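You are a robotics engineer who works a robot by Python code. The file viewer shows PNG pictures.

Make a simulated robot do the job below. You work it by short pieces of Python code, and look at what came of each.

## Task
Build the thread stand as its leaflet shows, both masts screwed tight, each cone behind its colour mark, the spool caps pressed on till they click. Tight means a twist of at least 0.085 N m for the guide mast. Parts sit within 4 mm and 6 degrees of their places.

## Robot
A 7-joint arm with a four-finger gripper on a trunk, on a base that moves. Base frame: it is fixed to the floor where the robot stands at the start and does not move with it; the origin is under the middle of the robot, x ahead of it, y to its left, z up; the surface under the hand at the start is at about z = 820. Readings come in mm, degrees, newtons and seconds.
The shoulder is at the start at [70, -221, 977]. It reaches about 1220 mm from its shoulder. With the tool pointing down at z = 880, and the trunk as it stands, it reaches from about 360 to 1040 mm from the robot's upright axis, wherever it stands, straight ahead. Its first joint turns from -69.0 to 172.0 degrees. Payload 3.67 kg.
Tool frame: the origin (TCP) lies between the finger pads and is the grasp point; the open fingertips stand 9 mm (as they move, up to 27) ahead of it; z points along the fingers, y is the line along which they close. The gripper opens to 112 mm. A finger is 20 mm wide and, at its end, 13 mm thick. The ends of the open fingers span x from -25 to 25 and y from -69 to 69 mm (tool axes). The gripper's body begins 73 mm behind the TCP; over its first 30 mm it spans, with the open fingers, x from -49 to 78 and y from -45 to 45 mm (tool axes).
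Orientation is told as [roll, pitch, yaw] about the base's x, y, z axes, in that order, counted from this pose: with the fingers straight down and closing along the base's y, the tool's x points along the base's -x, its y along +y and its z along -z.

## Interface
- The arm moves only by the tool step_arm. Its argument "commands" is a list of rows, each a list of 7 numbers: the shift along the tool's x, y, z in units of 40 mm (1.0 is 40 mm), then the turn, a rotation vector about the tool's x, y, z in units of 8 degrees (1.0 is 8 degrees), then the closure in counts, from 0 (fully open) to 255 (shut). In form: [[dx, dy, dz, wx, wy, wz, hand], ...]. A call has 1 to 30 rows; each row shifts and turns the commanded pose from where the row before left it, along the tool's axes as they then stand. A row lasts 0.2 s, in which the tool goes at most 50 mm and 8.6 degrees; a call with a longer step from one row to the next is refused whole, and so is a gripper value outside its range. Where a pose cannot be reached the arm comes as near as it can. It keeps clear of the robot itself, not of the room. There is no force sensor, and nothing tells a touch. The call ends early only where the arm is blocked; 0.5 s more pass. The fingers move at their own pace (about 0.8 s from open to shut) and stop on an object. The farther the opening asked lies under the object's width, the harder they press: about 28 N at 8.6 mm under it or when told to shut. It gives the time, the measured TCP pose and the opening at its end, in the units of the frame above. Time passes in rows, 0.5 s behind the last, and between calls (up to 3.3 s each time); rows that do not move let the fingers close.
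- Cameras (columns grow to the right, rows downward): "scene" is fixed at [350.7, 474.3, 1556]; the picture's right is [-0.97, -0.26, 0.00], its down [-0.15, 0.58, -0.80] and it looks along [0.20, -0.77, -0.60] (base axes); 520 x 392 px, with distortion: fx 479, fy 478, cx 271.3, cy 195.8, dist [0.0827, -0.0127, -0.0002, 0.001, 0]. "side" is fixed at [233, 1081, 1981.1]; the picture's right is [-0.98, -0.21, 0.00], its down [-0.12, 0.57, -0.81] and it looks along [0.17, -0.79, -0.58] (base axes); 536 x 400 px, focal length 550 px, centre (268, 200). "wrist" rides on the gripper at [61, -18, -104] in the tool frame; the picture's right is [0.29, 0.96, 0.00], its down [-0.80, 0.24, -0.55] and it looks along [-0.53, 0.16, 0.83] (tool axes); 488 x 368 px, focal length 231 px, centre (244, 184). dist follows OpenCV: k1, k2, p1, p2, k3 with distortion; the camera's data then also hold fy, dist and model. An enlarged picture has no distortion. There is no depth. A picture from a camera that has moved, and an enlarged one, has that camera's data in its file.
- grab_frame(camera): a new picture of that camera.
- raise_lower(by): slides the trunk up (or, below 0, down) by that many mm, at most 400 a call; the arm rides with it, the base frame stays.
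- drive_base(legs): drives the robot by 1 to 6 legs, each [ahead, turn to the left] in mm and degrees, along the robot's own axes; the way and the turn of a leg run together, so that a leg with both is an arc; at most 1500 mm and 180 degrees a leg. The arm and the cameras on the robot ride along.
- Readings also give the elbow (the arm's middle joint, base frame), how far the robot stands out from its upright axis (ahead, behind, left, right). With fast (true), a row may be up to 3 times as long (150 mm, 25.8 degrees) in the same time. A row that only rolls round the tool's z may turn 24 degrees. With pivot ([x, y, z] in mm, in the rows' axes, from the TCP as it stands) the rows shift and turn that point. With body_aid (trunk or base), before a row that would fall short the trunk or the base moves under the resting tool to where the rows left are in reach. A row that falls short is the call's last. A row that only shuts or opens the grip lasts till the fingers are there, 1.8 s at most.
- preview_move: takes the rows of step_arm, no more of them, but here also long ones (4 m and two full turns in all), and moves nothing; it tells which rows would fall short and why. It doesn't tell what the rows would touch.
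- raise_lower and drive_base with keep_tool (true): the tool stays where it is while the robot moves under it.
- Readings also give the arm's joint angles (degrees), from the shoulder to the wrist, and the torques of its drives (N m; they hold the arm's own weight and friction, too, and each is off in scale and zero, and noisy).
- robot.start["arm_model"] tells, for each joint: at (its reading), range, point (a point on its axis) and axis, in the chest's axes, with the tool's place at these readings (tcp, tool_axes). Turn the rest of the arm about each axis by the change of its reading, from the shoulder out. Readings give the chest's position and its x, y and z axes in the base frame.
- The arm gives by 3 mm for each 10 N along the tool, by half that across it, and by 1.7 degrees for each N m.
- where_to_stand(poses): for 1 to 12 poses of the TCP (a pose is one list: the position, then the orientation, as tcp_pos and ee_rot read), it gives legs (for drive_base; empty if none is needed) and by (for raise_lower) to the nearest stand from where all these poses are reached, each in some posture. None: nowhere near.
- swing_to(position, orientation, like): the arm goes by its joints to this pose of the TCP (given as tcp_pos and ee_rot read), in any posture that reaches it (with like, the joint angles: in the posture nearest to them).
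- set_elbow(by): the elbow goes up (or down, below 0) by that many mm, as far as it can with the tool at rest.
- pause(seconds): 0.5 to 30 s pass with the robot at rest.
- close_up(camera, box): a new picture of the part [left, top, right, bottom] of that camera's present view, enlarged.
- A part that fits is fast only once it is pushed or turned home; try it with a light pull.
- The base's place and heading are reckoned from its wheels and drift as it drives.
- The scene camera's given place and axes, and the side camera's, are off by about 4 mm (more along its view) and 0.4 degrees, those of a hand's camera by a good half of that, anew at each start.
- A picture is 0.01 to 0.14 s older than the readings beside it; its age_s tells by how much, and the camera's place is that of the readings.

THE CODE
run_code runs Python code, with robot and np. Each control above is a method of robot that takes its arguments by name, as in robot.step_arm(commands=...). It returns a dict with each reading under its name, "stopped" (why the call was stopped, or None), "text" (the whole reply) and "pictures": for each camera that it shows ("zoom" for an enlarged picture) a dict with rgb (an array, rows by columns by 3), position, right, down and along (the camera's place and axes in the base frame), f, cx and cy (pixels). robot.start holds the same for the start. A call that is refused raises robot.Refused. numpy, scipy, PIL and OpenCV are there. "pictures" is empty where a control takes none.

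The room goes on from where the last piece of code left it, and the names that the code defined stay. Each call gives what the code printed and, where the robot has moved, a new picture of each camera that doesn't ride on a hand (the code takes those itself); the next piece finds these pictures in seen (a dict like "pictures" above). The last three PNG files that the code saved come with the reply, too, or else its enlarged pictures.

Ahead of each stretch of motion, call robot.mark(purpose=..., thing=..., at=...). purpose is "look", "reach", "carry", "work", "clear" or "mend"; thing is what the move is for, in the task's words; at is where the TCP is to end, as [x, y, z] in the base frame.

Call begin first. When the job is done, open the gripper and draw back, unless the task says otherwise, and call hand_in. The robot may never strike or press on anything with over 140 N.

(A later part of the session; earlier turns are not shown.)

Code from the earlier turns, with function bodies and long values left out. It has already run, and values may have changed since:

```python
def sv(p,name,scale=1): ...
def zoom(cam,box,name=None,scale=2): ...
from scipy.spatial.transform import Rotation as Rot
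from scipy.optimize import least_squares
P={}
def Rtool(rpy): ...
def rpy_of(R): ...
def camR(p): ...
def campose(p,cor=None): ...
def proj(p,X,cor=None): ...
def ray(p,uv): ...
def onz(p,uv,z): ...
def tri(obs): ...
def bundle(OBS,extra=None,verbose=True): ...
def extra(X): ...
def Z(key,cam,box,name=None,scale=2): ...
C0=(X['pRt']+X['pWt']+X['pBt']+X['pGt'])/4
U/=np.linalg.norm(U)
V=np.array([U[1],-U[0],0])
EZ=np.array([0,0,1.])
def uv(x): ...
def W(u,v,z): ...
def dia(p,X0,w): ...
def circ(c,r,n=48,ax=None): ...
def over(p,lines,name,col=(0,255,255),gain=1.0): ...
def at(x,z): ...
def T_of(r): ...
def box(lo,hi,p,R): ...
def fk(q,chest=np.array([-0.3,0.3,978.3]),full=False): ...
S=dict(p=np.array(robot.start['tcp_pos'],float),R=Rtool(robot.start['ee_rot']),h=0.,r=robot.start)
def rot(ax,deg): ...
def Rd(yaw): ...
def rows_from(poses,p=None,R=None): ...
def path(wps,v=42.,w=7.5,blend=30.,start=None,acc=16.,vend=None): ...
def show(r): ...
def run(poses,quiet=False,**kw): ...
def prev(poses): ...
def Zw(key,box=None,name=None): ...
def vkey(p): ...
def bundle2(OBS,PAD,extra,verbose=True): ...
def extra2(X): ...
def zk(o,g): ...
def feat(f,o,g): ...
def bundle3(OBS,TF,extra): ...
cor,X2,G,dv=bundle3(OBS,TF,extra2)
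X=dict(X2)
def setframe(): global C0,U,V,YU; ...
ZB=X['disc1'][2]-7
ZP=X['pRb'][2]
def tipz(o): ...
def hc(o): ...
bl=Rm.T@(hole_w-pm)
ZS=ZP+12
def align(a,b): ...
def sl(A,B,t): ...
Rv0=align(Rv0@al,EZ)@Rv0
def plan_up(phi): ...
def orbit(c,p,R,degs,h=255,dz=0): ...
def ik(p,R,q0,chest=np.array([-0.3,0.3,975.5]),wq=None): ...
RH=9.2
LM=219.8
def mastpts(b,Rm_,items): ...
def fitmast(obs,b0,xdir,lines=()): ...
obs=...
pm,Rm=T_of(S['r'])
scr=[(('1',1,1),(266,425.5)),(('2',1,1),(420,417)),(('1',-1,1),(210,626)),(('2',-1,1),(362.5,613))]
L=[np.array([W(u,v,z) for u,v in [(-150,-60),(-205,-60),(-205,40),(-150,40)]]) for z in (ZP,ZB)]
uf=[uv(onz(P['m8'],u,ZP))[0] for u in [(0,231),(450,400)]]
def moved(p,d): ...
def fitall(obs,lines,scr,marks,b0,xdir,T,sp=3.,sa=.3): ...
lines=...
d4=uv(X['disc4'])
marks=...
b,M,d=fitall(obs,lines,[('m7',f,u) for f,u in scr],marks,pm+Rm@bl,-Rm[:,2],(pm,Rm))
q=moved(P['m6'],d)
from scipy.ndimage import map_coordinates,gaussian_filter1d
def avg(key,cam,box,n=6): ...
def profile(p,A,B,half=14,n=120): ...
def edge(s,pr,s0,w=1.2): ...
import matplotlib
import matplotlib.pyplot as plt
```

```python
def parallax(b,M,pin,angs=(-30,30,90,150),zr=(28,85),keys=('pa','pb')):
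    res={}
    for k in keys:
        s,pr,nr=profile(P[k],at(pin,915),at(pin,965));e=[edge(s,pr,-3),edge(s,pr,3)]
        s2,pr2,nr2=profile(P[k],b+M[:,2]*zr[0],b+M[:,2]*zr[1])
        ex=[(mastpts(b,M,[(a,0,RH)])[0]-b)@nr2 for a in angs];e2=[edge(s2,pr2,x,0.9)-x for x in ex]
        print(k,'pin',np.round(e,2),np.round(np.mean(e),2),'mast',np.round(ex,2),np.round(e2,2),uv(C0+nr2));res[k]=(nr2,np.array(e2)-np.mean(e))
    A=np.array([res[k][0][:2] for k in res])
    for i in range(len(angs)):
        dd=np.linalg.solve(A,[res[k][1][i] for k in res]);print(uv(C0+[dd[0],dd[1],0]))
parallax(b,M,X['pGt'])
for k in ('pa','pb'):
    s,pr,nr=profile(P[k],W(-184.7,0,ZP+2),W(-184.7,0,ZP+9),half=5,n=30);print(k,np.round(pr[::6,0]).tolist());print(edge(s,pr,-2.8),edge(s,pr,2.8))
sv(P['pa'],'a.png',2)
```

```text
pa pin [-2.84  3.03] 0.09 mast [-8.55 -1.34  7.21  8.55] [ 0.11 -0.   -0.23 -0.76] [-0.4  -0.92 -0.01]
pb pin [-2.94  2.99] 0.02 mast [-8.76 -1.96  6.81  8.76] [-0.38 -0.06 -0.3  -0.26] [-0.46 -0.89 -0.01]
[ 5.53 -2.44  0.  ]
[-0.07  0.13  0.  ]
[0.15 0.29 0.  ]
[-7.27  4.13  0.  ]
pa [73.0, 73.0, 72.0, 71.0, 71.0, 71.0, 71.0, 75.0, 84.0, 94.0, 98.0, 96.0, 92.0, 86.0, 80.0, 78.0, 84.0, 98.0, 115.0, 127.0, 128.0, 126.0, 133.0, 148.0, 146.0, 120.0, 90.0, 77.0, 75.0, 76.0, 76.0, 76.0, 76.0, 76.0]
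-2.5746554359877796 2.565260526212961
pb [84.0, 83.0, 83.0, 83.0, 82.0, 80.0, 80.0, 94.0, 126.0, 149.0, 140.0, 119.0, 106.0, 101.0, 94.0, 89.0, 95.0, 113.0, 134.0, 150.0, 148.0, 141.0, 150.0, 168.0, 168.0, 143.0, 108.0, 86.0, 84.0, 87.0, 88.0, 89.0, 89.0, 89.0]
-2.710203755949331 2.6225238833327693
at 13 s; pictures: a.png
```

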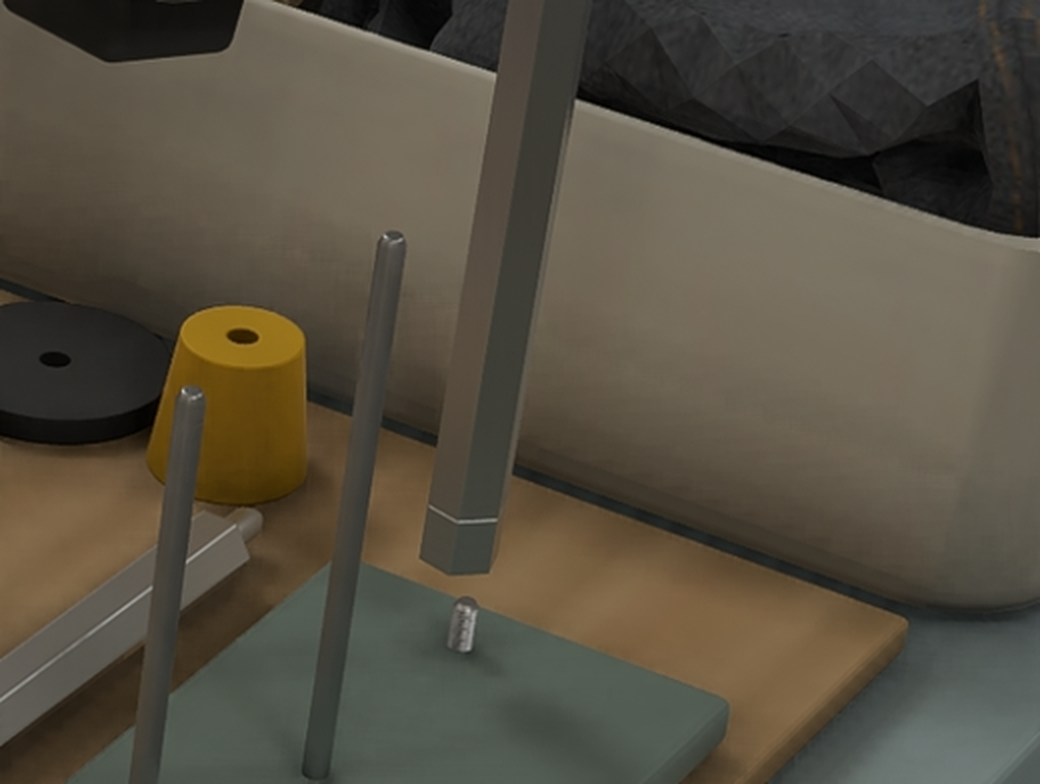

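```python
sG=W(-184.9,0,ZS);sR=W(185.1,0,ZS)
q=np.array(S['r']['joint angles']);ch=np.array(S['r']['chest position'])
a,B,pts=fk(q,ch,True);print(a-pm,np.degrees(Rot.from_matrix(B@Rm.T).as_rotvec()),uv(pts[3]),uv(pts[1]),uv(pts[5]))
def ikfix(p,R,q0,ch,i,val):
    def f(q):
        a,B=fk(q,ch);return np.concatenate([(a-p),np.degrees(Rot.from_matrix(B@R.T).as_rotvec())*4,[(q[i]-val)*4],(q-q0)*0.002])
    s=least_squares(f,q0);return s.x
for dz in (0,-10,-25):
    q2=ikfix(a+dz*EZ-3*U-2*V,B,q,ch,1,q[1]);print(dz,q2,uv(fk(q2,ch,True)[2][3]))
for q1 in range(70,171,10):
    q2=ikfix(a,B,q if q1==70 else q2,ch,0,q1);print(q2,uv(fk(q2,ch,True)[2][3]))
q2=q.copy()
for p,R,h in orbit(sG,a-20*EZ,B,np.arange(0,-91,-10)):
    q2,e=ik(p,R,q2,ch);pts=fk(q2,ch,True)[2];print(q2,uv(pts[3]),uv(pts[5]))
```

```text
[0.27 0.36 1.3 ] [-0.08  0.06 -0.01] [464.74 -60.   908.45] [ 104.25 -430.35  976.63] [  46.42   62.27 1112.69]
0 [  80.62  -23.5  -117.36  127.01   44.93  -44.53 -145.16] [464.88 -59.27 913.34]
-10 [  79.39  -23.5  -117.27  127.35   46.06  -44.76 -145.12] [464.25 -60.6  902.82]
-25 [  77.51  -23.5  -117.13  127.82   47.74  -45.15 -145.01] [463.12 -63.02 886.92]
[  70.    -17.38 -128.14  126.8    56.6   -54.64 -155.17] [417.9  -42.49 825.14]
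[  80.   -23.5 -118.   126.8   45.2  -45.3 -145.3] [464.74 -60.   908.45]
[  90.    -27.33 -107.88  126.8    31.62  -38.73 -132.98] [489.24 -79.04 987.81]
[ 100.    -29.34  -97.78  126.8    15.67  -34.81 -118.15] [ 497.23  -98.95 1063.26]
[ 110.    -29.76  -87.68  126.81   -1.9   -33.68 -101.64] [ 491.43 -119.67 1135.81]
[120.   -28.63 -77.58 126.81 -19.37 -35.44 -85.25] [ 472.28 -141.47 1206.58]
[130.   -25.82 -67.47 126.81 -35.08 -40.04 -70.71] [ 438.11 -164.73 1276.24]
[140.   -21.01 -57.34 126.8  -48.41 -47.47 -58.72] [ 384.86 -189.79 1344.29]
[150.   -13.59 -47.18 126.8  -59.65 -57.99 -49.17] [ 305.48 -216.56 1407.44]
[160.    -2.58 -36.95 126.8  -69.48 -72.35 -41.67] [ 189.64 -243.53 1455.81]
[170.    13.59 -26.58 126.8  -78.83 -91.95 -36.08] [  27.07 -265.17 1465.07]
[  76.51  -23.   -118.84  127.46   48.6   -46.63 -146.21] [459.59 -61.58 879.13] [  46.42   62.28 1092.69]
[  73.97  -18.41 -120.87  122.1    42.11  -56.83 -138.63] [426.71 -39.01 855.64] [  32.09  101.48 1092.69]
[  72.85  -13.91 -121.63  116.81   36.92  -66.46 -132.96] [393.   -17.12 843.86] [  11.18  137.62 1092.7 ]
[  72.54   -9.46 -121.64  111.7    32.57  -75.65 -128.57] [358.45   3.62 839.46] [ -15.7   169.57 1092.7 ]
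[  72.69   -5.06 -121.2   106.86   28.77  -84.5  -125.12] [323.06  22.59 839.76] [ -47.71  196.37 1092.71]
[  73.08   -0.72 -120.51  102.4    25.33  -93.01 -122.41] [287.05  39.21 842.97] [ -83.89  217.21 1092.71]
[  73.58    3.52 -119.66   98.4    22.11 -101.2  -120.33] [250.84  53.06 847.83] [-123.15  231.45 1092.72]
[  74.09    7.62 -118.7    94.98   18.95 -109.02 -118.8 ] [215.06  63.93 853.48] [-164.27  238.66 1092.72]
[  79.52    9.22 -112.96   92.22   13.26 -115.   -111.55] [202.97  75.5  898.36] [-206.02  238.61 1092.73]
[ 108.64    6.86  -85.97   92.14    0.02 -115.    -74.92] [ 213.11   53.29 1137.91] [-234.31  225.1  1093.69]
at 13 s; pictures: none, as the robot has not moved
```

```python
def segd(a,b,c,d):
    t=np.linspace(0,1,60)[:,None];A=a+(b-a)*t;B_=c+(d-c)*np.linspace(0,1,200)[:,None];return np.min(np.linalg.norm(A[:,None]-B_[None],axis=2))
camS=np.array([350.7,474.3,1556]);camD=np.array([233,1081,1981.1])
def info(q,ch,tg):
    pts=fk(q,ch,True)[2];return np.round(q),'elbow',np.round(uv(pts[3])),'LOS',[round(min(segd(pts[1],pts[3],c,tg),segd(pts[3],pts[5],c,tg))) for c in (camS,camD)]
for by in (100,150,200,-100,-200):
    q2=q.copy()
    for t in np.linspace(0,1,8): q2,e=ik(a,B,q2,ch+by*t*EZ)
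    c2=ch+by*EZ;print(by,*info(q2,c2,sG))
    for i,(p,R,h) in enumerate(orbit(sG,a-22*EZ,B,np.arange(0,-81,-10))):
        q2,e=ik(p,R,q2,c2)
        if i%2==0: print('    ',*info(q2,c2,sG),round(e,1))
```

```text
100 [  66.  -23. -118.  129.   57.  -50. -144.] elbow [449. -85. 894.] LOS [158, 165]
     [  63.  -23. -118.  129.   59.  -51. -144.] elbow [445. -94. 871.] LOS [155, 173] 0.0
     [  62.  -15. -120.  118.   45.  -70. -130.] elbow [384. -52. 853.] LOS [168, 164] 0.0
     [  63.   -6. -119.  108.   37.  -87. -122.] elbow [321.  -9. 859.] LOS [147, 146] 0.0
     [  65.    2. -116.  100.   30. -104. -117.] elbow [254.  26. 874.] LOS [123, 124] 0.0
     [  76.    6. -105.   94.   20. -115. -103.] elbow [223.  64. 961.] LOS [70, 77] 0.0
150 [  59.  -23. -118.  129.   61.  -52. -142.] elbow [ 439. -107.  892.] LOS [152, 147]
     [  56.  -23. -118.  129.   63.  -54. -141.] elbow [ 434. -119.  870.] LOS [148, 156] 0.0
     [  57.  -15. -119.  118.   49.  -72. -128.] elbow [378. -74. 862.] LOS [150, 143] 0.0
     [  59.   -7. -117.  108.   41.  -89. -120.] elbow [318. -28. 873.] LOS [127, 123] 0.0
     [  61.    1. -115.  100.   34. -105. -115.] elbow [254.   9. 890.] LOS [100, 100] 0.0
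     [  74.    5. -101.   94.   23. -115.  -98.] elbow [229.  58. 993.] LOS [39, 44] 0.0
200 [  53.  -23. -118.  129.   65.  -55. -139.] elbow [ 427. -135.  893.] LOS [142, 133]
     [  50.  -23. -119.  128.   67.  -57. -138.] elbow [ 421. -148.  873.] LOS [139, 142] 0.0
     [  52.  -15. -119.  118.   53.  -74. -125.] elbow [370. -99. 874.] LOS [135, 125] 0.0
     [  55.   -8. -116.  108.   44.  -91. -117.] elbow [314. -49. 889.] LOS [108, 102] 0.0
     [  57.    0. -113.   99.   38. -107. -112.] elbow [252.  -8. 909.] LOS [79, 77] 0.0
     [  72.    5.  -97.   93.   27. -115.  -94.] elbow [ 233.   52. 1026.] LOS [7, 12] 0.0
-100 [  87.  -21. -124.  122.   41.  -48. -151.] elbow [448. -39. 868.] LOS [168, 186]
     [  85.  -21. -123.  123.   42.  -48. -150.] elbow [452. -42. 853.] LOS [165, 182] 0.0
     [  80.  -11. -126.  113.   32.  -67. -138.] elbow [381.   7. 811.] LOS [214, 229] 0.0
     [  79.   -2. -126.  103.   24.  -84. -130.] elbow [306.  44. 802.] LOS [237, 249] 0.0
     [  80.    7. -126.   95.   17. -101. -126.] elbow [230.  71. 806.] LOS [220, 227] 0.0
     [  84.   13. -121.   88.    8. -115. -119.] elbow [176.  85. 842.] LOS [187, 195] 0.0
-200 [  94.  -18. -129.  115.   37.  -51. -155.] elbow [430. -27. 835.] LOS [168, 186]
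     [  92.  -18. -128.  117.   38.  -50. -154.] elbow [434. -29. 821.] LOS [165, 182] 0.0
     [  88.   -8. -131.  107.   28.  -68. -142.] elbow [360.  24. 779.] LOS [215, 230] 0.0
     [  86.    1. -132.   97.   20.  -85. -135.] elbow [282.  60. 767.] LOS [238, 250] 0.0
     [  86.   10. -132.   89.   13. -101. -131.] elbow [202.  82. 769.] LOS [234, 243] 0.0
     [  93.   14. -125.   82.    0. -115. -122.] elbow [164.  85. 823.] LOS [215, 223] 1.1
at 13 s; pictures: none, as the robot has not moved
```

```python
for dphi in (-12,-16,-20):
    p_,R_,_=orbit(sG,a+35*EZ,B,[dphi])[0];q2=q.copy()
    for t in np.linspace(0,1,6):
        pp_,RR_,_=orbit(sG,a+35*t*EZ,B,[dphi*t])[0];q2,e=ik(pp_,RR_,q2,ch)
    print(dphi,*info(q2,ch,sG));mn=[]
    for q1 in range(80,171,10):
        q2=ikfix(p_,R_,q2,ch,0,q1);mn.append(round(q2[1],1))
        if q1>=130: print('     ',*info(q2,ch,sG))
    print(mn)
q2=ikfix(p_,R_,q2,ch,0,150)
for dphi in list(range(-20,11,10))+list(range(0,-91,-15)):
    pp_,RR_,_=orbit(sG,a-10*EZ,B,[dphi])[0];q2,e=ik(pp_,RR_,q2,ch);print(dphi,*info(q2,ch,sG),round(e,1))
```

```text
-12 [  78.  -16. -123.  119.   38.  -59. -140.] elbow [417. -21. 895.] LOS [194, 197]
      [130. -22. -70. 119. -30. -54. -76.] elbow [ 414. -145. 1284.] LOS [5, 30]
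      [140. -18. -59. 119. -41. -61. -65.] elbow [ 360. -174. 1351.] LOS [62, 29]
      [150. -11. -48. 119. -52. -70. -55.] elbow [ 282. -204. 1412.] LOS [130, 95]
      [160.   0. -38. 119. -62. -84. -46.] elbow [ 167. -234. 1455.] LOS [193, 158]
      [ 170.   16.  -26.  119.  -72. -102.  -38.] elbow [   8. -258. 1459.] LOS [239, 209]
[np.float64(-17.4), np.float64(-22.1), np.float64(-24.7), np.float64(-25.6), np.float64(-24.8), np.float64(-22.3), np.float64(-17.8), np.float64(-10.7), np.float64(0.0), np.float64(16.0)]
-16 [  78.  -15. -124.  117.   35.  -62. -137.] elbow [403. -12. 889.] LOS [193, 195]
      [130. -21. -69. 117. -29. -59. -75.] elbow [ 401. -135. 1287.] LOS [4, 25]
      [140. -16. -59. 117. -40. -65. -64.] elbow [ 346. -164. 1354.] LOS [67, 35]
      [150.  -8. -48. 117. -51. -75. -55.] elbow [ 265. -195. 1413.] LOS [134, 99]
      [160.   2. -37. 117. -61. -88. -45.] elbow [ 147. -225. 1454.] LOS [195, 161]
      [ 170.   19.  -25.  117.  -71. -107.  -37.] elbow [ -15. -249. 1451.] LOS [240, 211]
[np.float64(-15.9), np.float64(-20.6), np.float64(-23.2), np.float64(-24.0), np.float64(-23.2), np.float64(-20.5), np.float64(-15.8), np.float64(-8.5), np.float64(2.5), np.float64(18.9)]
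-20 [  77.  -13. -124.  115.   34.  -66. -135.] elbow [389.  -3. 885.] LOS [190, 193]
      [130. -19. -69. 115. -29. -63. -74.] elbow [ 388. -126. 1290.] LOS [9, 19]
      [140. -14. -58. 115. -39. -70. -64.] elbow [ 331. -155. 1357.] LOS [72, 40]
      [150.  -6. -47. 115. -49. -79. -54.] elbow [ 247. -186. 1414.] LOS [138, 104]
      [160.   5. -36. 115. -59. -92. -44.] elbow [ 127. -217. 1452.] LOS [197, 164]
      [ 170.   22.  -24.  115.  -69. -111.  -35.] elbow [ -36. -241. 1442.] LOS [241, 212]
[np.float64(-14.4), np.float64(-19.0), np.float64(-21.6), np.float64(-22.4), np.float64(-21.4), np.float64(-18.7), np.float64(-13.9), np.float64(-6.3), np.float64(4.9), np.float64(21.6)]
-20 [147.  -5. -46. 117. -48. -77. -50.] elbow [ 246. -160. 1399.] LOS [125, 91] 0.0
-10 [150.  -8. -45. 122. -55. -69. -48.] elbow [ 262. -188. 1411.] LOS [132, 97] 0.0
0 [152. -10. -44. 127. -63. -61. -46.] elbow [ 276. -217. 1420.] LOS [141, 104] 0.0
10 [155. -13. -44. 132. -72. -54. -41.] elbow [ 287. -246. 1429.] LOS [149, 112] 0.0
0 [153. -10. -44. 127. -63. -62. -45.] elbow [ 271. -218. 1423.] LOS [143, 107] 0.0
-15 [149.  -6. -45. 119. -52. -74. -48.] elbow [ 246. -176. 1409.] LOS [133, 99] 0.0
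-30 [146.  -1. -47. 111. -44. -85. -49.] elbow [ 218. -136. 1392.] LOS [125, 93] 0.0
-45 [142.   3. -50. 104. -36. -96. -49.] elbow [ 187. -101. 1373.] LOS [119, 89] 0.0
-60 [ 140.    8.  -53.   98.  -28. -106.  -48.] elbow [ 153.  -73. 1353.] LOS [116, 88] 0.0
-75 [ 138.   12.  -57.   93.  -20. -115.  -45.] elbow [ 119.  -52. 1335.] LOS [116, 89] 0.0
-90 [ 107.    7.  -88.   92.   -0. -115.  -78.] elbow [ 217.   56. 1127.] LOS [26, 44] 20.1
at 13 s; pictures: none, as the robot has not moved
```

```python
foot_t=Rm.T@(b-pm)  # foot relative to the read pose (this posture)
Qd=Rot.from_rotvec(np.radians(d[3:])).as_matrix();bl=(Qd@Rm).T@(b-pm-d[:3]);al=(Qd@Rm).T@M[:,2];xl=(Qd@Rm).T@M[:,0];print('mast in true tool frame',bl,al)
p1,R1,_=orbit(sG,S['p']+100*EZ,S['R'],[-21])[0]
ps=path([(S['p']+45*EZ,rot(EZ,-4)@S['R'],255),(p1,R1,255)],v=30,w=5)
prev(ps)
robot.mark(purpose='mend',thing='guide mast (raise the low elbow)',at=[float(v) for v in p1])
r=run(ps);print(uv(np.array(r['elbow'])))
r=robot.set_elbow(by=float(1490-r['elbow'][2]));S['r']=r;show(r);print(r['text'])
```

```text
mast in true tool frame [-179.66    1.15   61.5 ] [ 0.98 -0.   -0.22]
every row is in reach
t 14.9 uvz [-168.32   12.94 1162.9 ] rpy [0.3, 77.9, 30.3] open 17.8 err [0.08 0.72 1.48] aerr [0.07 0.18 0.03] 
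 q [82.7, -11.0, -126.4, 111.5, 29.2, -66.8, -137.2] tq [47.79, -0.52, -16.48, -2.58, -1.35, 1.66, 0.28] chest z 974.4 stop None
[378.83   9.26 930.5 ]
Traceback (most recent call last):
  File "code35", line 9, in <module>
    r=robot.set_elbow(by=float(1490-r['elbow'][2]));S['r']=r;show(r);print(r['text'])
Refused: 559.5 is not a number from -400 to 400
at 15 s; pictures: scene, side
```

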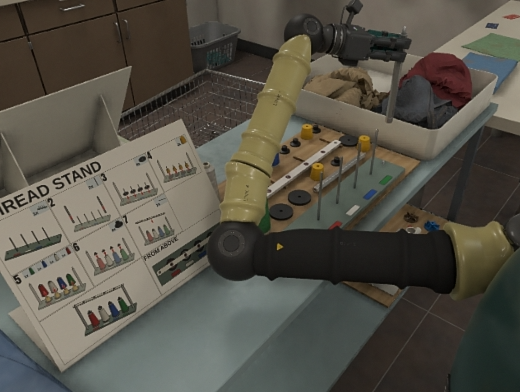

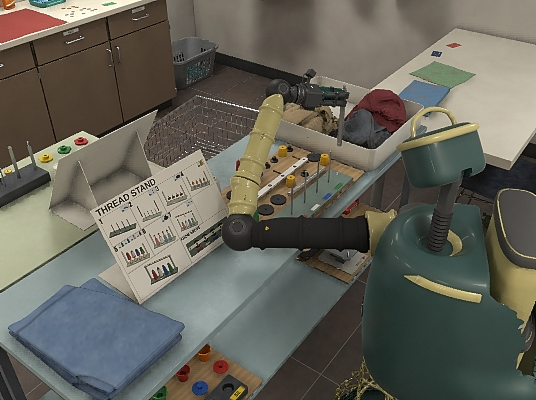

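```python
r=robot.set_elbow(by=400);S['r']=r;show(r);print(uv(np.array(r['elbow'])))
if r['elbow'][2]>1280:
    r=robot.set_elbow(by=float(1455-r['elbow'][2]));S['r']=r;show(r);print(uv(np.array(r['elbow'])))
print(r['text'])
```

```text
t 17.4 uvz [-168.27   12.81 1163.  ] rpy [0.3, 77.9, 30.3] open 17.8 err [0.13 0.59 1.58] aerr [0.07 0.18 0.03] 
 q [88.0, -14.8, -119.7, 111.8, 22.2, -63.6, -129.8] tq [47.94, -0.8, -17.08, -4.14, -1.38, 1.44, 0.24] chest z 981.9 stop None
[405.68  -5.17 982.3 ]
time: 17.4
tcp_pos: [363.5, -651.0, 1163.0]
ee_rot: [0.3, 77.9, 30.3]
opening: 17.8
joint angles: [88.0, -14.8, -119.7, 111.8, 22.2, -63.6, -129.8]
joint torques: [47.94, -0.8, -17.08, -4.14, -1.38, 1.44, 0.24]
elbow: [581.6, -119.8, 982.3]
out of reach, approached as far as the arm can: row 1
trunk travel left (down, up): [-425.0, 415.0]
robot x, y, heading: [0.3, -0.7, 0.2]
stands out: [661.0, 280.0, 300.0, 685.0]
chest position: [-0.1, -0.4, 981.9]
chest axes: [[1.0, 0.0, -0.0002], [0.0, 1.0, 0.0004], [0.0002, -0.0004, 1.0]]
at 17 s; pictures: scene, side
```

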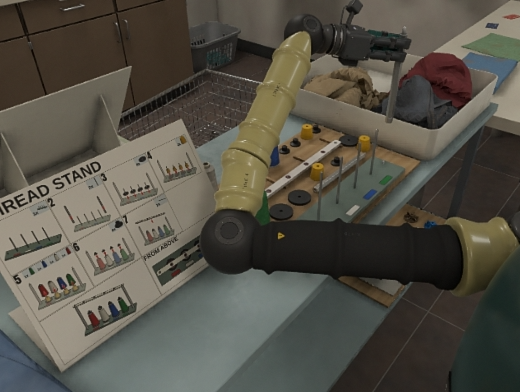

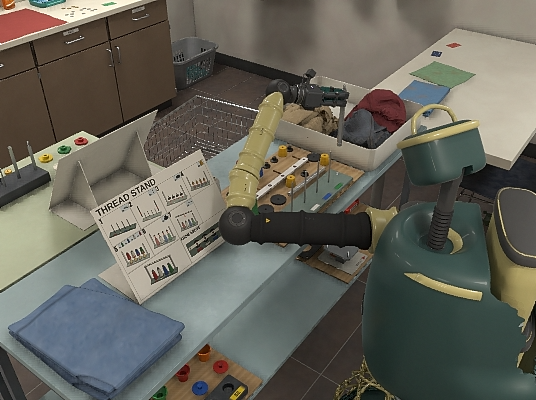

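```python
q=np.array(S['r']['joint angles']);ch=np.array(S['r']['chest position']);a,B=fk(q,ch)
for dphi,dy,dz in [(0,-60,0),(0,-80,0),(-20,0,0),(-25,0,0),(-12,-45,0),(0,-60,40)]:
    q2=q.copy()
    for t in np.linspace(0,1,6):
        p_,R_,_=orbit(sG,a,B,[dphi*t])[0];p_=p_+t*np.array([0,dy,dz]);q2,e=ik(p_,R_,q2,ch)
    print((dphi,dy,dz),*info(q2,ch,sG));mn=[]
    for q1 in range(90,161,10):
        q2=ikfix(p_,R_,q2,ch,0,q1);mn.append((round(q2[1]),round(q2[5]),round(fk(q2,ch,True)[2][3][2])))
    print('   ',mn)
```

```text
(0, -60, 0) [  89.   -9. -117.  107.   24.  -62. -129.] elbow [359.  24. 994.] LOS [132, 140]
    [(-9, -62, 999), (-13, -59, 1081), (-15, -58, 1161), (-15, -60, 1235), (-13, -64, 1305), (-10, -71, 1369), (-3, -80, 1422), (6, -92, 1457)]
(0, -80, 0) [  90.   -7. -117.  105.   24.  -62. -129.] elbow [343.  32. 997.] LOS [125, 134]
    [(-7, -62, 998), (-11, -58, 1082), (-13, -58, 1162), (-13, -60, 1237), (-11, -64, 1307), (-7, -71, 1370), (-1, -80, 1422), (8, -92, 1454)]
(-20, 0, 0) [  86.   -5. -120.  102.   16.  -82. -123.] elbow [333.  38. 969.] LOS [135, 143]
    [(-7, -81, 998), (-11, -80, 1081), (-13, -80, 1161), (-13, -83, 1236), (-11, -87, 1306), (-6, -92, 1370), (0, -101, 1421), (10, -112, 1449)]
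(-25, 0, 0) [  86.   -3. -120.  100.   15.  -87. -122.] elbow [313.  46. 968.] LOS [129, 138]
    [(-5, -86, 998), (-9, -85, 1082), (-11, -85, 1162), (-10, -87, 1238), (-8, -91, 1308), (-4, -97, 1370), (3, -105, 1419), (13, -116, 1444)]
(-12, -45, 0) [  88.   -5. -119.  102.   20.  -74. -125.] elbow [327.  41. 980.] LOS [128, 137]
    [(-6, -74, 998), (-10, -71, 1082), (-11, -71, 1162), (-11, -74, 1237), (-9, -78, 1308), (-5, -84, 1370), (1, -93, 1421), (11, -105, 1448)]
(0, -60, 40) [  92.   -8. -119.  105.   22.  -63. -131.] elbow [ 352.   26. 1020.] LOS [118, 128]
    [(-7, -64, 1001), (-12, -60, 1085), (-14, -60, 1163), (-15, -61, 1237), (-14, -65, 1306), (-11, -71, 1369), (-6, -80, 1423), (3, -92, 1460)]
at 17 s; pictures: none, as the robot has not moved
```

```python
p1=S['p']+np.array([0,-90,8.]);ps=path([(p1,S['R'],255)],v=35);prev(ps)
robot.mark(purpose='mend',thing='guide mast (raise the low elbow)',at=[float(v) for v in p1])
r=run(ps);print(uv(np.array(r['elbow'])))
r=robot.set_elbow(by=400);S['r']=r;show(r);print(uv(np.array(r['elbow'])))
if 1280<r['elbow'][2]<1420:
    r=robot.set_elbow(by=float(1440-r['elbow'][2]));S['r']=r;show(r);print(uv(np.array(r['elbow'])))
print(r['text'])
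```

```text
every row is in reach
t 18.8 uvz [-251.47   49.18 1170.9 ] rpy [0.3, 77.9, 30.3] open 17.8 err [-0.93  0.19  1.48] aerr [0.07 0.18 0.03] 
 q [90.7, -5.6, -116.7, 103.9, 24.2, -61.7, -128.5] tq [49.07, -1.7, -18.54, -3.18, -1.31, 1.41, 0.21] chest z 983.6 stop None
[ 332.92   39.34 1007.1 ]
t 22.1 uvz [-249.31   51.06 1169.9 ] rpy [-0.1, 77.5, 29.8] open 17.8 err [1.23 2.07 0.48] aerr [ 0.2  -0.2  -0.08] 
 q [145.5, -3.6, -59.3, 103.7, -48.1, -75.6, -66.3] tq [36.54, -15.64, -10.67, -14.58, -1.72, -0.82, 0.22] chest z 982.0 stop None
[ 233.76 -148.87 1398.6 ]
t 23.1 uvz [-251.9    48.71 1171.7 ] rpy [-0.3, 77.4, 29.6] open 17.8 err [-1.35 -0.28  2.28] aerr [ 0.21 -0.31 -0.08] 
 q [154.2, 2.5, -50.0, 103.8, -57.5, -84.6, -59.3] tq [31.25, -20.2, -5.96, -15.9, -1.6, -1.11, 0.2] chest z 983.3 stop None
[ 159.85 -184.26 1440.5 ]
time: 23.1
tcp_pos: [362.1, -742.0, 1171.7]
ee_rot: [-0.3, 77.4, 29.6]
opening: 17.8
joint angles: [154.2, 2.5, -50.0, 103.8, -57.5, -84.6, -59.3]
joint torques: [31.25, -20.2, -5.96, -15.9, -1.6, -1.11, 0.2]
elbow: [317.7, -271.0, 1440.5]
trunk travel left (down, up): [-430.0, 410.0]
robot x, y, heading: [0.3, -0.7, 0.2]
stands out: [608.0, 280.0, 300.0, 776.0]
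chest position: [0.4, -0.6, 983.3]
chest axes: [[1.0, 0.0001, 0.0004], [-0.0001, 1.0, 0.001], [-0.0004, -0.001, 1.0]]
at 23 s; pictures: scene, side
```

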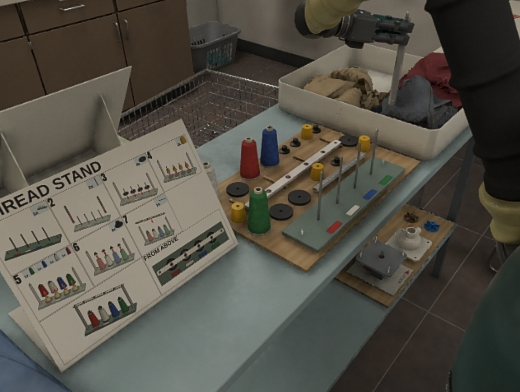

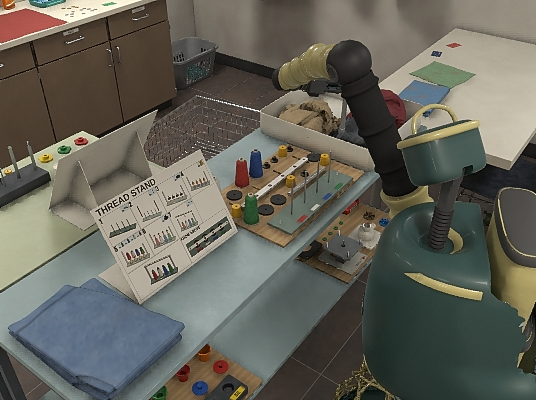

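```python
Rv=rot(EZ,-20)@Rv0;Rv=align(Rv@al,EZ)@Rv
pe=sG+11*EZ-Rv@bl
ps=path([(pe+45*EZ,Rv,255,30,35),(pe,Rv,255,14)],w=5);prev(ps)
robot.mark(purpose='carry',thing='guide mast',at=[float(v) for v in pe])
n=len(ps)-4
r=run(ps[:n]);print(uv(np.array(r['elbow'])))
if r['elbow'][2]>1150: r=run(ps[n:]);print(uv(np.array(r['elbow'])))
def mastpics(foot,top):
    for key,c,w,nm in (('m1',foot,23,'a.png'),('m2',top,28,'b.png')):
        x,y=pix('scene',c);Z(key,'scene',[x-w,y-w*.754,x+w,y+w*.754],nm)
    Zw('m3',[150,70,350,270],'c.png')
def pix(cam,c):
    p=dict(robot.start['pictures'][cam]);p['cam']=cam;o,R=campose(p);q=(c-o)@R;x,y=q[0]/q[2],q[1]/q[2]
    if cam=='scene':
        r2=x*x+y*y;k=1+.0827*r2-.0127*r2*r2;return 479*x*k+271.3,478*y*k+195.8
    return 550*x+268,550*y+200
def Zat(key,cam,c,w,name=None):
    x,y=pix(cam,c);return Z(key,cam,[round(x-w),round(y-w*.754),round(x+w),round(y+w*.754)],name)
mastpics(sG+10*EZ,sG+215*EZ+25*U)
```

```text
every row is in reach
t 24.8 uvz [-170.79   10.1  1100.5 ] rpy [-0.8, 77.1, 44.3] open 17.8 err [-0.67  0.77  0.97] aerr [ 0.07 -0.09 -0.14] 
 q [155.1, -8.4, -44.3, 122.2, -59.7, -69.4, -50.6] tq [31.51, -10.05, -7.05, -13.25, -1.39, -1.42, 0.21] chest z 983.4 stop None
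[ 248.5  -231.72 1444.  ]
t 25.8 uvz [-164.57    8.08 1058.2 ] rpy [-0.7, 77.1, 45.3] open 17.8 err [1.6  0.7  1.86] aerr [ 0.08 -0.05  0.01] 
 q [151.9, -7.9, -43.3, 124.5, -59.7, -66.4, -45.9] tq [32.56, -9.52, -7.14, -12.41, -1.25, -1.44, 0.28] chest z 983.4 stop None
[ 254.89 -205.44 1427.1 ]
at 26 s; pictures: scene, side, a.png, b.png, c.png
```

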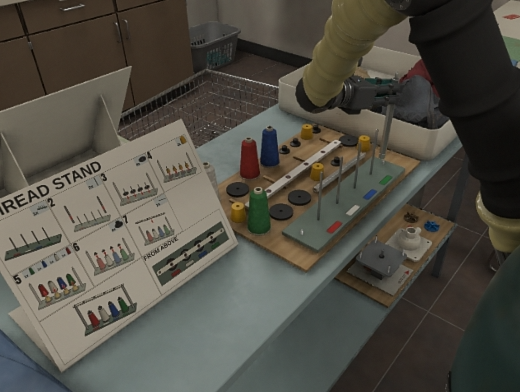

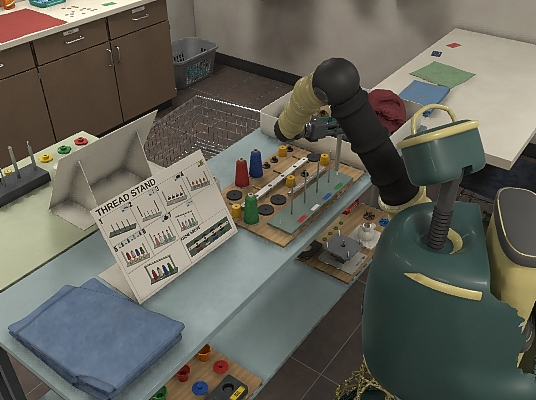

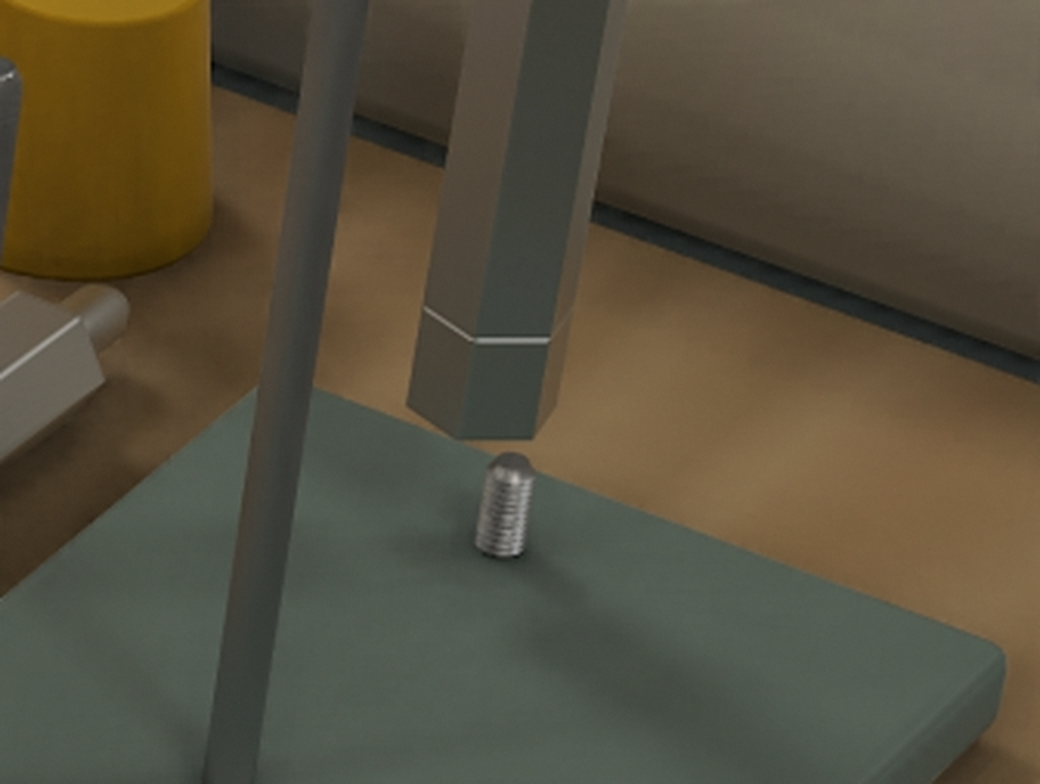

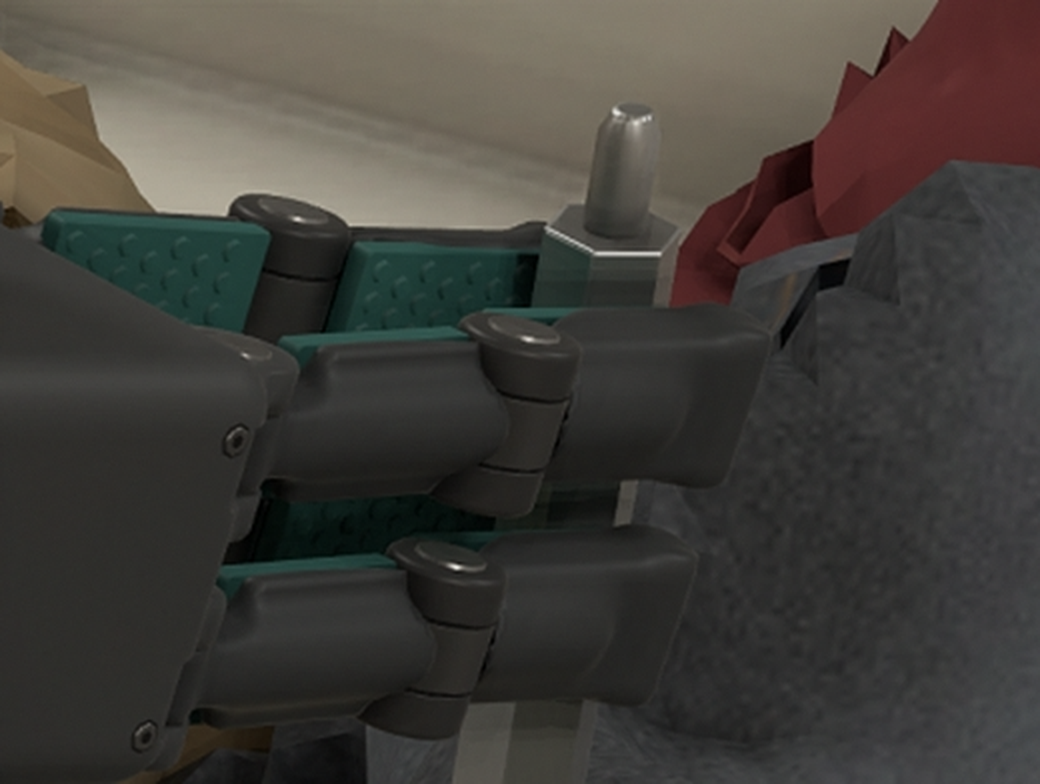

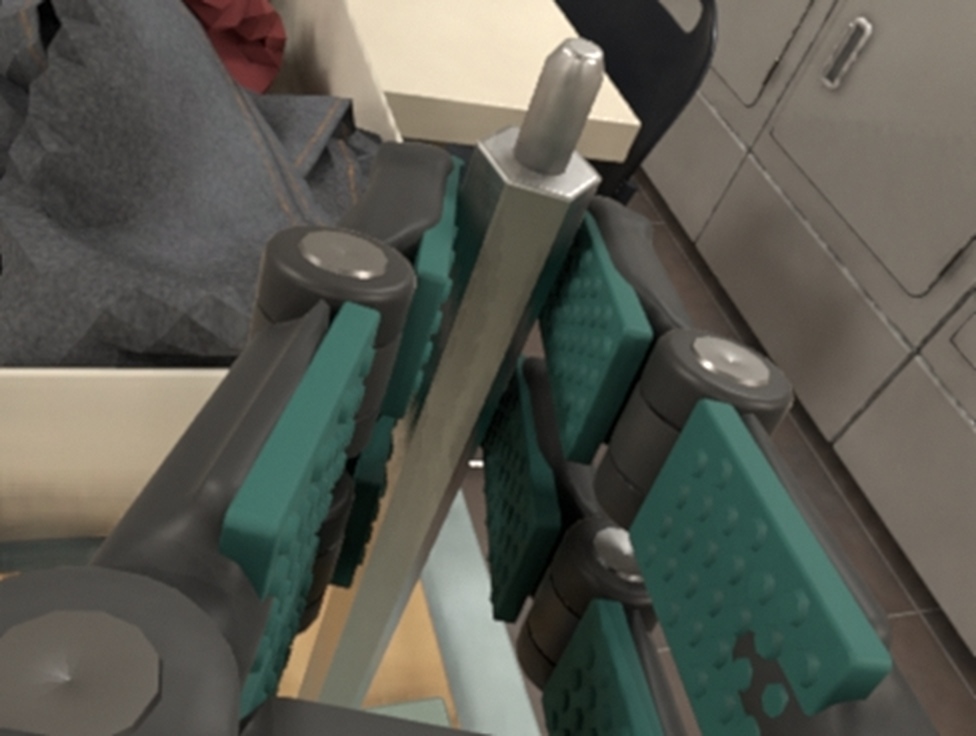

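```python
Zw('m5',[0,205,135,307],'a.png');Zw('m6',[185,210,266,271],'b.png');avg('pa','scene',[345,110,431,175],3);avg('pb','side',[290,135,379,201],3);sv(P['pb'],'c.png',2)
```

```text
at 26 s; pictures: a.png, b.png, c.png
```

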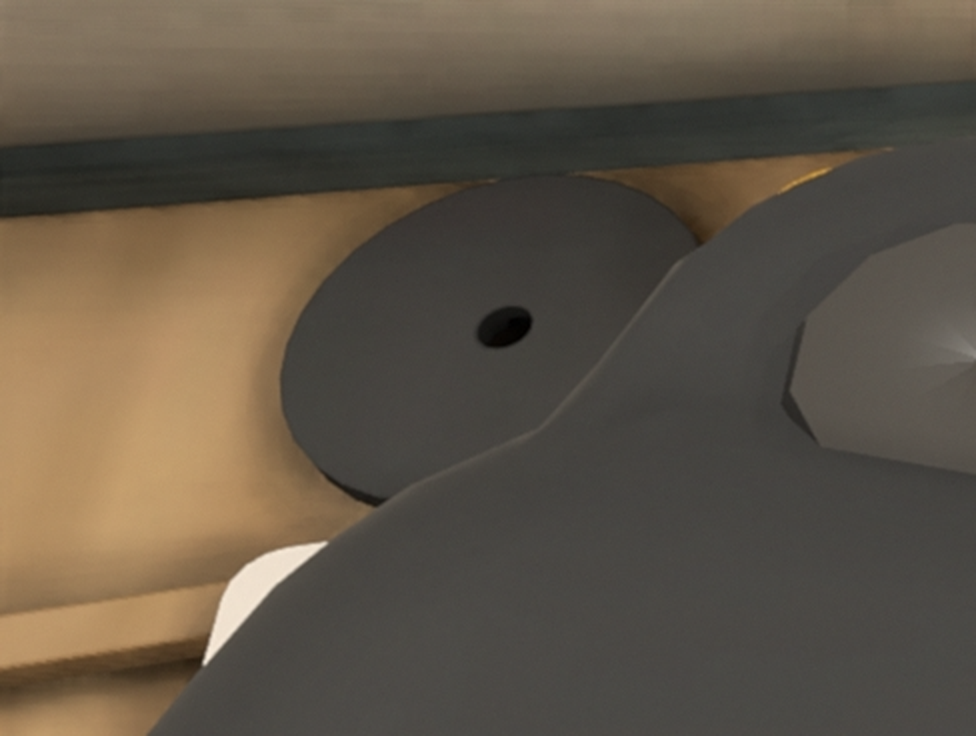

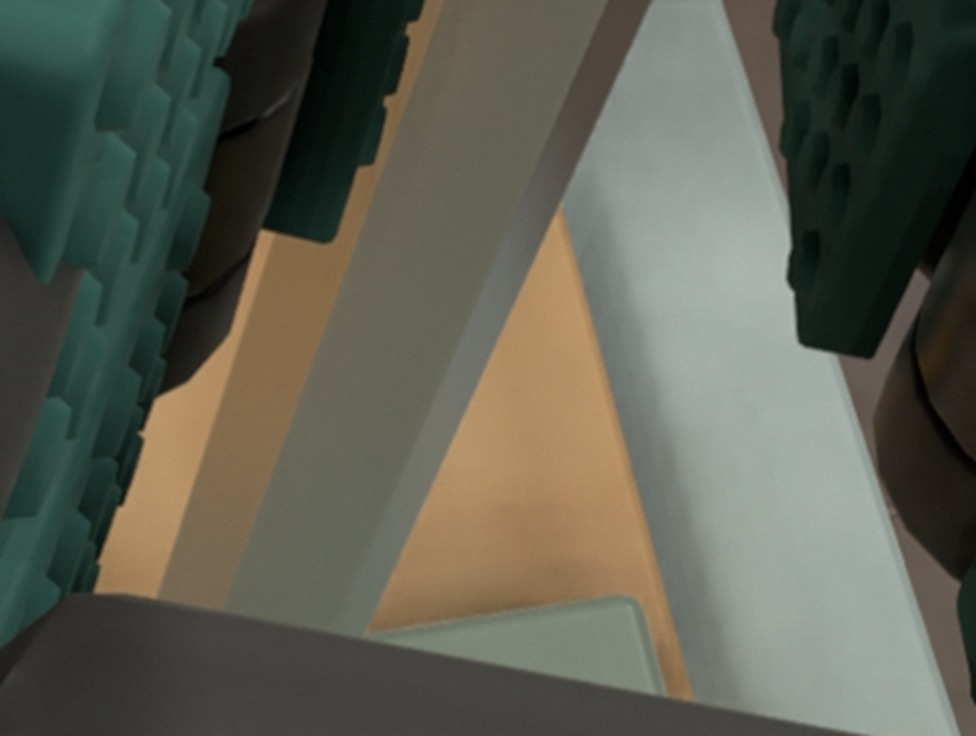

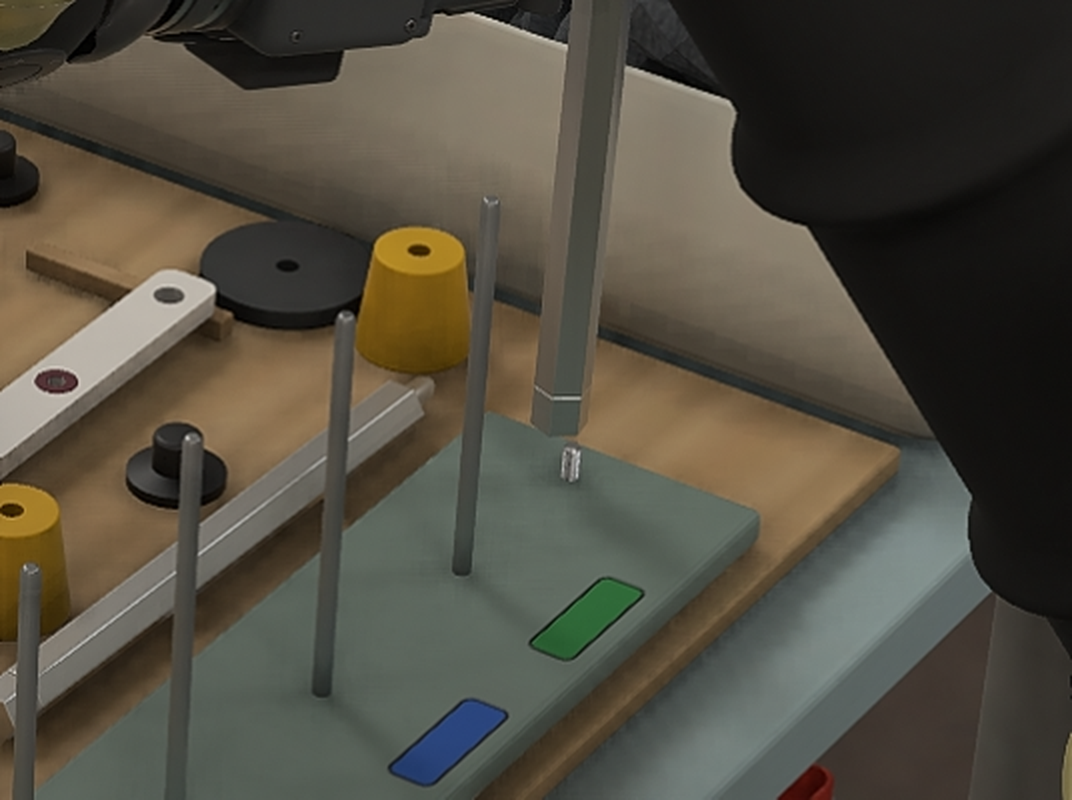

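```python
pm,Rm=T_of(S['r'])
obs=[('m1',a,0,RH,u,2) for a,u in [(-30,(406,404)),(30,(458,439)),(90,(533,440)),(150,(557,406))]]+[('m1',a,'seam',RH,u,2) for a,u in [(-30,(425,308)),(30,(476,341)),(90,(550,341))]]
obs+=[('m2',a,'top',RH,u,2) for a,u in [(-30,(544,231)),(30,(591,254)),(90,(659,255)),(150,(679,227)),(-90,(567,204))]]+[('m2',0,'tip',0,(632,109),2)]
obs+=[('m3',a,'top',RH,u,2) for a,u in [(-90,(479,143)),(-30,(507,184)),(30,(568,200)),(90,(597,178)),(-150,(512,127))]]+[('m3',0,'tip',0,(580,45),2)]
marks=[('m5',(505,327),ZB+7,0,d4[0],.5),('m5',(505,327),ZB+7,1,d4[1],.5),('m6',(380,632),ZP,0,-203.7,.7),('m6',(615,597),ZP,0,-203.7,.7),('m6',(665,690),ZP-2,1,-56.2,1.)]
b,M,d=fitall(obs,lines,[('m2',('2',1,1),(235.5,440)),('m2',('2',-1,1),(144.5,735.5))],marks,pm+Rm@bl,-Rm[:,2],(pm,Rm))
print('pred',uv(pm+Rm@bl),'stud',uv(onz(P['m1'],(512,463),ZS)))
parallax(b,M,X['pGt'])
```

```text
foot [-181.6     3.43  864.77] sd [0.16 0.71 0.45] top [-184.77    2.46 1084.54] par [16.18 13.57 -0.14] d [-0.49  1.12 -2.39] [ 0.39 -0.18 -0.29] 
res [-0.4  0.5 -0.3  0.7  1.   0.1  1.3 -0.6 -1.8 -0.8 -1.   0.3  1.1  0.2 -1.  -1.   0.  -0.4  1.5 -0.8  2.   1.1 -1.7  0.5  0.5 -0.3 -3.3 -0.3 -2.
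 -0.7  0.8  1.2  1.3  1.4 -2.7 -1.2  0.6  0.8 -2.   0.6 -0.1  1.6 -0.2 -0.1 -0.  -0.   0.1 -0.7  0.8  0.5  0.5 -0.7 -0.4 -0.1  0.2 -0.2 -0.5  0.3
 -0.3 -0.8  1.3 -0.6 -1. ]
pred [-183.01    0.74  869.34] stud [-184.68   -0.08  856.51]
pa pin [-2.83  3.03] 0.1 mast [-8.82 -2.15  6.67  8.82] [ 0.49  0.03 -0.17  0.02] [-0.4  -0.92 -0.01]
pb pin [-2.97  2.97] -0.0 mast [-8.98 -2.76  6.22  8.98] [-0.24 -0.01 -0.27 -0.25] [-0.46 -0.89 -0.01]
[ 8.33 -4.07  0.  ]
[-0.93  0.49  0.  ]
[0.06 0.27 0.  ]
[ 2.26 -0.9   0.  ]
at 26 s; pictures: none, as the robot has not moved
```

```python
def corr(foot,axis,target,gain=1):
    Q=align(axis,EZ);return target+Q@(S['p']-foot),Q@S['R']
foot_r=Rm.T@(b-pm);ax_r=Rm.T@M[:,2];x_r=Rm.T@M[:,0]
p1,R1=corr(b,M[:,2],sG+2.5*EZ)
robot.mark(purpose='carry',thing='guide mast',at=[float(v) for v in p1])
run(path([(p1,R1,255)],v=4))
def est(): 
    pm,Rm=T_of(S['r']);b=pm+Rm@foot_r;a_=Rm@ax_r;x_=Rm@x_r;print('foot by reading',uv(b),'lean',uv(C0+a_*220)[:2]);return b,np.stack([x_,np.cross(a_,x_),a_],1)
def mastover(b,M,stud,name='a.png'):
    p=Zat('m1','scene',stud+6*EZ,16)
    L=[mastpts(b,M,[(a,0,RH),(a,6,RH)]) for a in range(30,390,60)]+[mastpts(b,M,[(a,0,RH) for a in range(30,391,60)])]+[circ(stud,2.8),circ(b,3)]
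    over(p,L,name,gain=1.3)
b,M=est();mastover(b,M,sG)
avg('pa','scene',[345,110,431,175],3);avg('pb','side',[290,135,379,201],3);parallax(b,M,X['pGt'])
```

```text
t 26.6 uvz [-165.25    7.07 1051.9 ] rpy [-0.3, 78.0, 45.5] open 17.8 err [1.47 2.27 1.59] aerr [ 0.14  0.08 -0.18] 
 q [150.9, -8.0, -43.4, 125.1, -60.2, -66.1, -44.8] tq [33.06, -10.63, -7.56, -11.45, -1.41, -1.62, 0.21] chest z 983.4 stop None
foot by reading [-185.      1.02  858.77] lean [-0.05  0.54]
pa pin [-2.84  3.04] 0.1 mast [-8.84 -2.22  6.62  8.84] [0.49 0.97 0.73 0.4 ] [-0.4  -0.91  0.  ]
pb pin [-2.94  2.98] 0.02 mast [-9.   -2.84  6.16  9.  ] [-11.56   0.71   1.7    1.81] [-0.47 -0.88  0.  ]
[156.03 -69.48   0.  ]
[ 1.89 -1.79  0.  ]
[-14.05   5.54   0.  ]
[-19.58   8.34   0.  ]
at 27 s; pictures: scene, side, a.png
```

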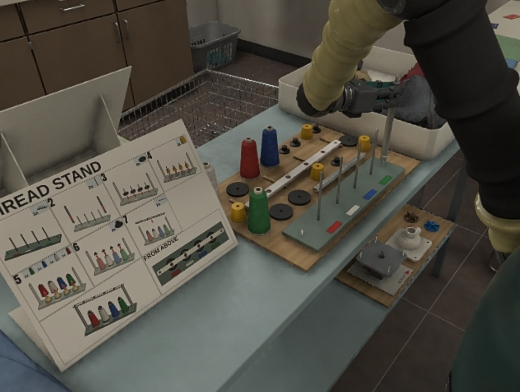

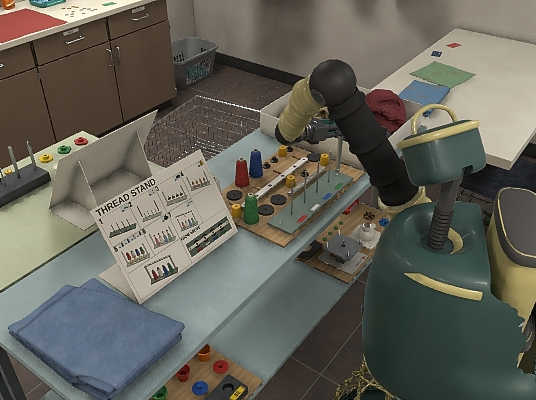

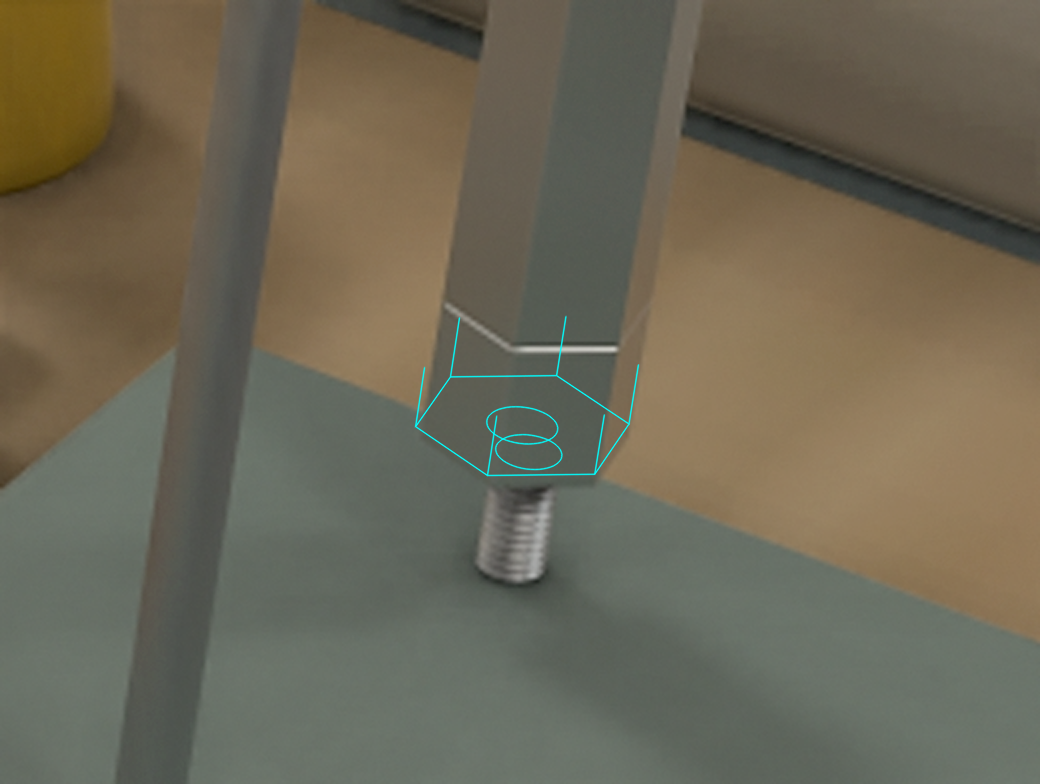

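```python
p1=S['p']-5*EZ
robot.mark(purpose='carry',thing='guide mast',at=[float(v) for v in p1])
run(path([(p1,S['R'],255)],v=2))
b,M=est();mastover(b,M,sG);Zw('m3',[150,70,350,270],'c.png')
```

```text
t 27.4 uvz [-163.84    6.55 1049.4 ] rpy [-1.5, 78.4, 44.5] open 17.8 err [2.88 1.75 4.09] aerr [-0.31  0.19 -0.01] 
 q [150.3, -8.1, -43.4, 125.2, -60.2, -65.9, -44.1] tq [30.82, -5.6, -6.03, -8.87, -0.09, -0.15, 0.08] chest z 981.7 stop None
foot by reading [-185.16    0.85  856.42] lean [1.72 0.21]
at 27 s; pictures: scene, side, a.png, c.png
```

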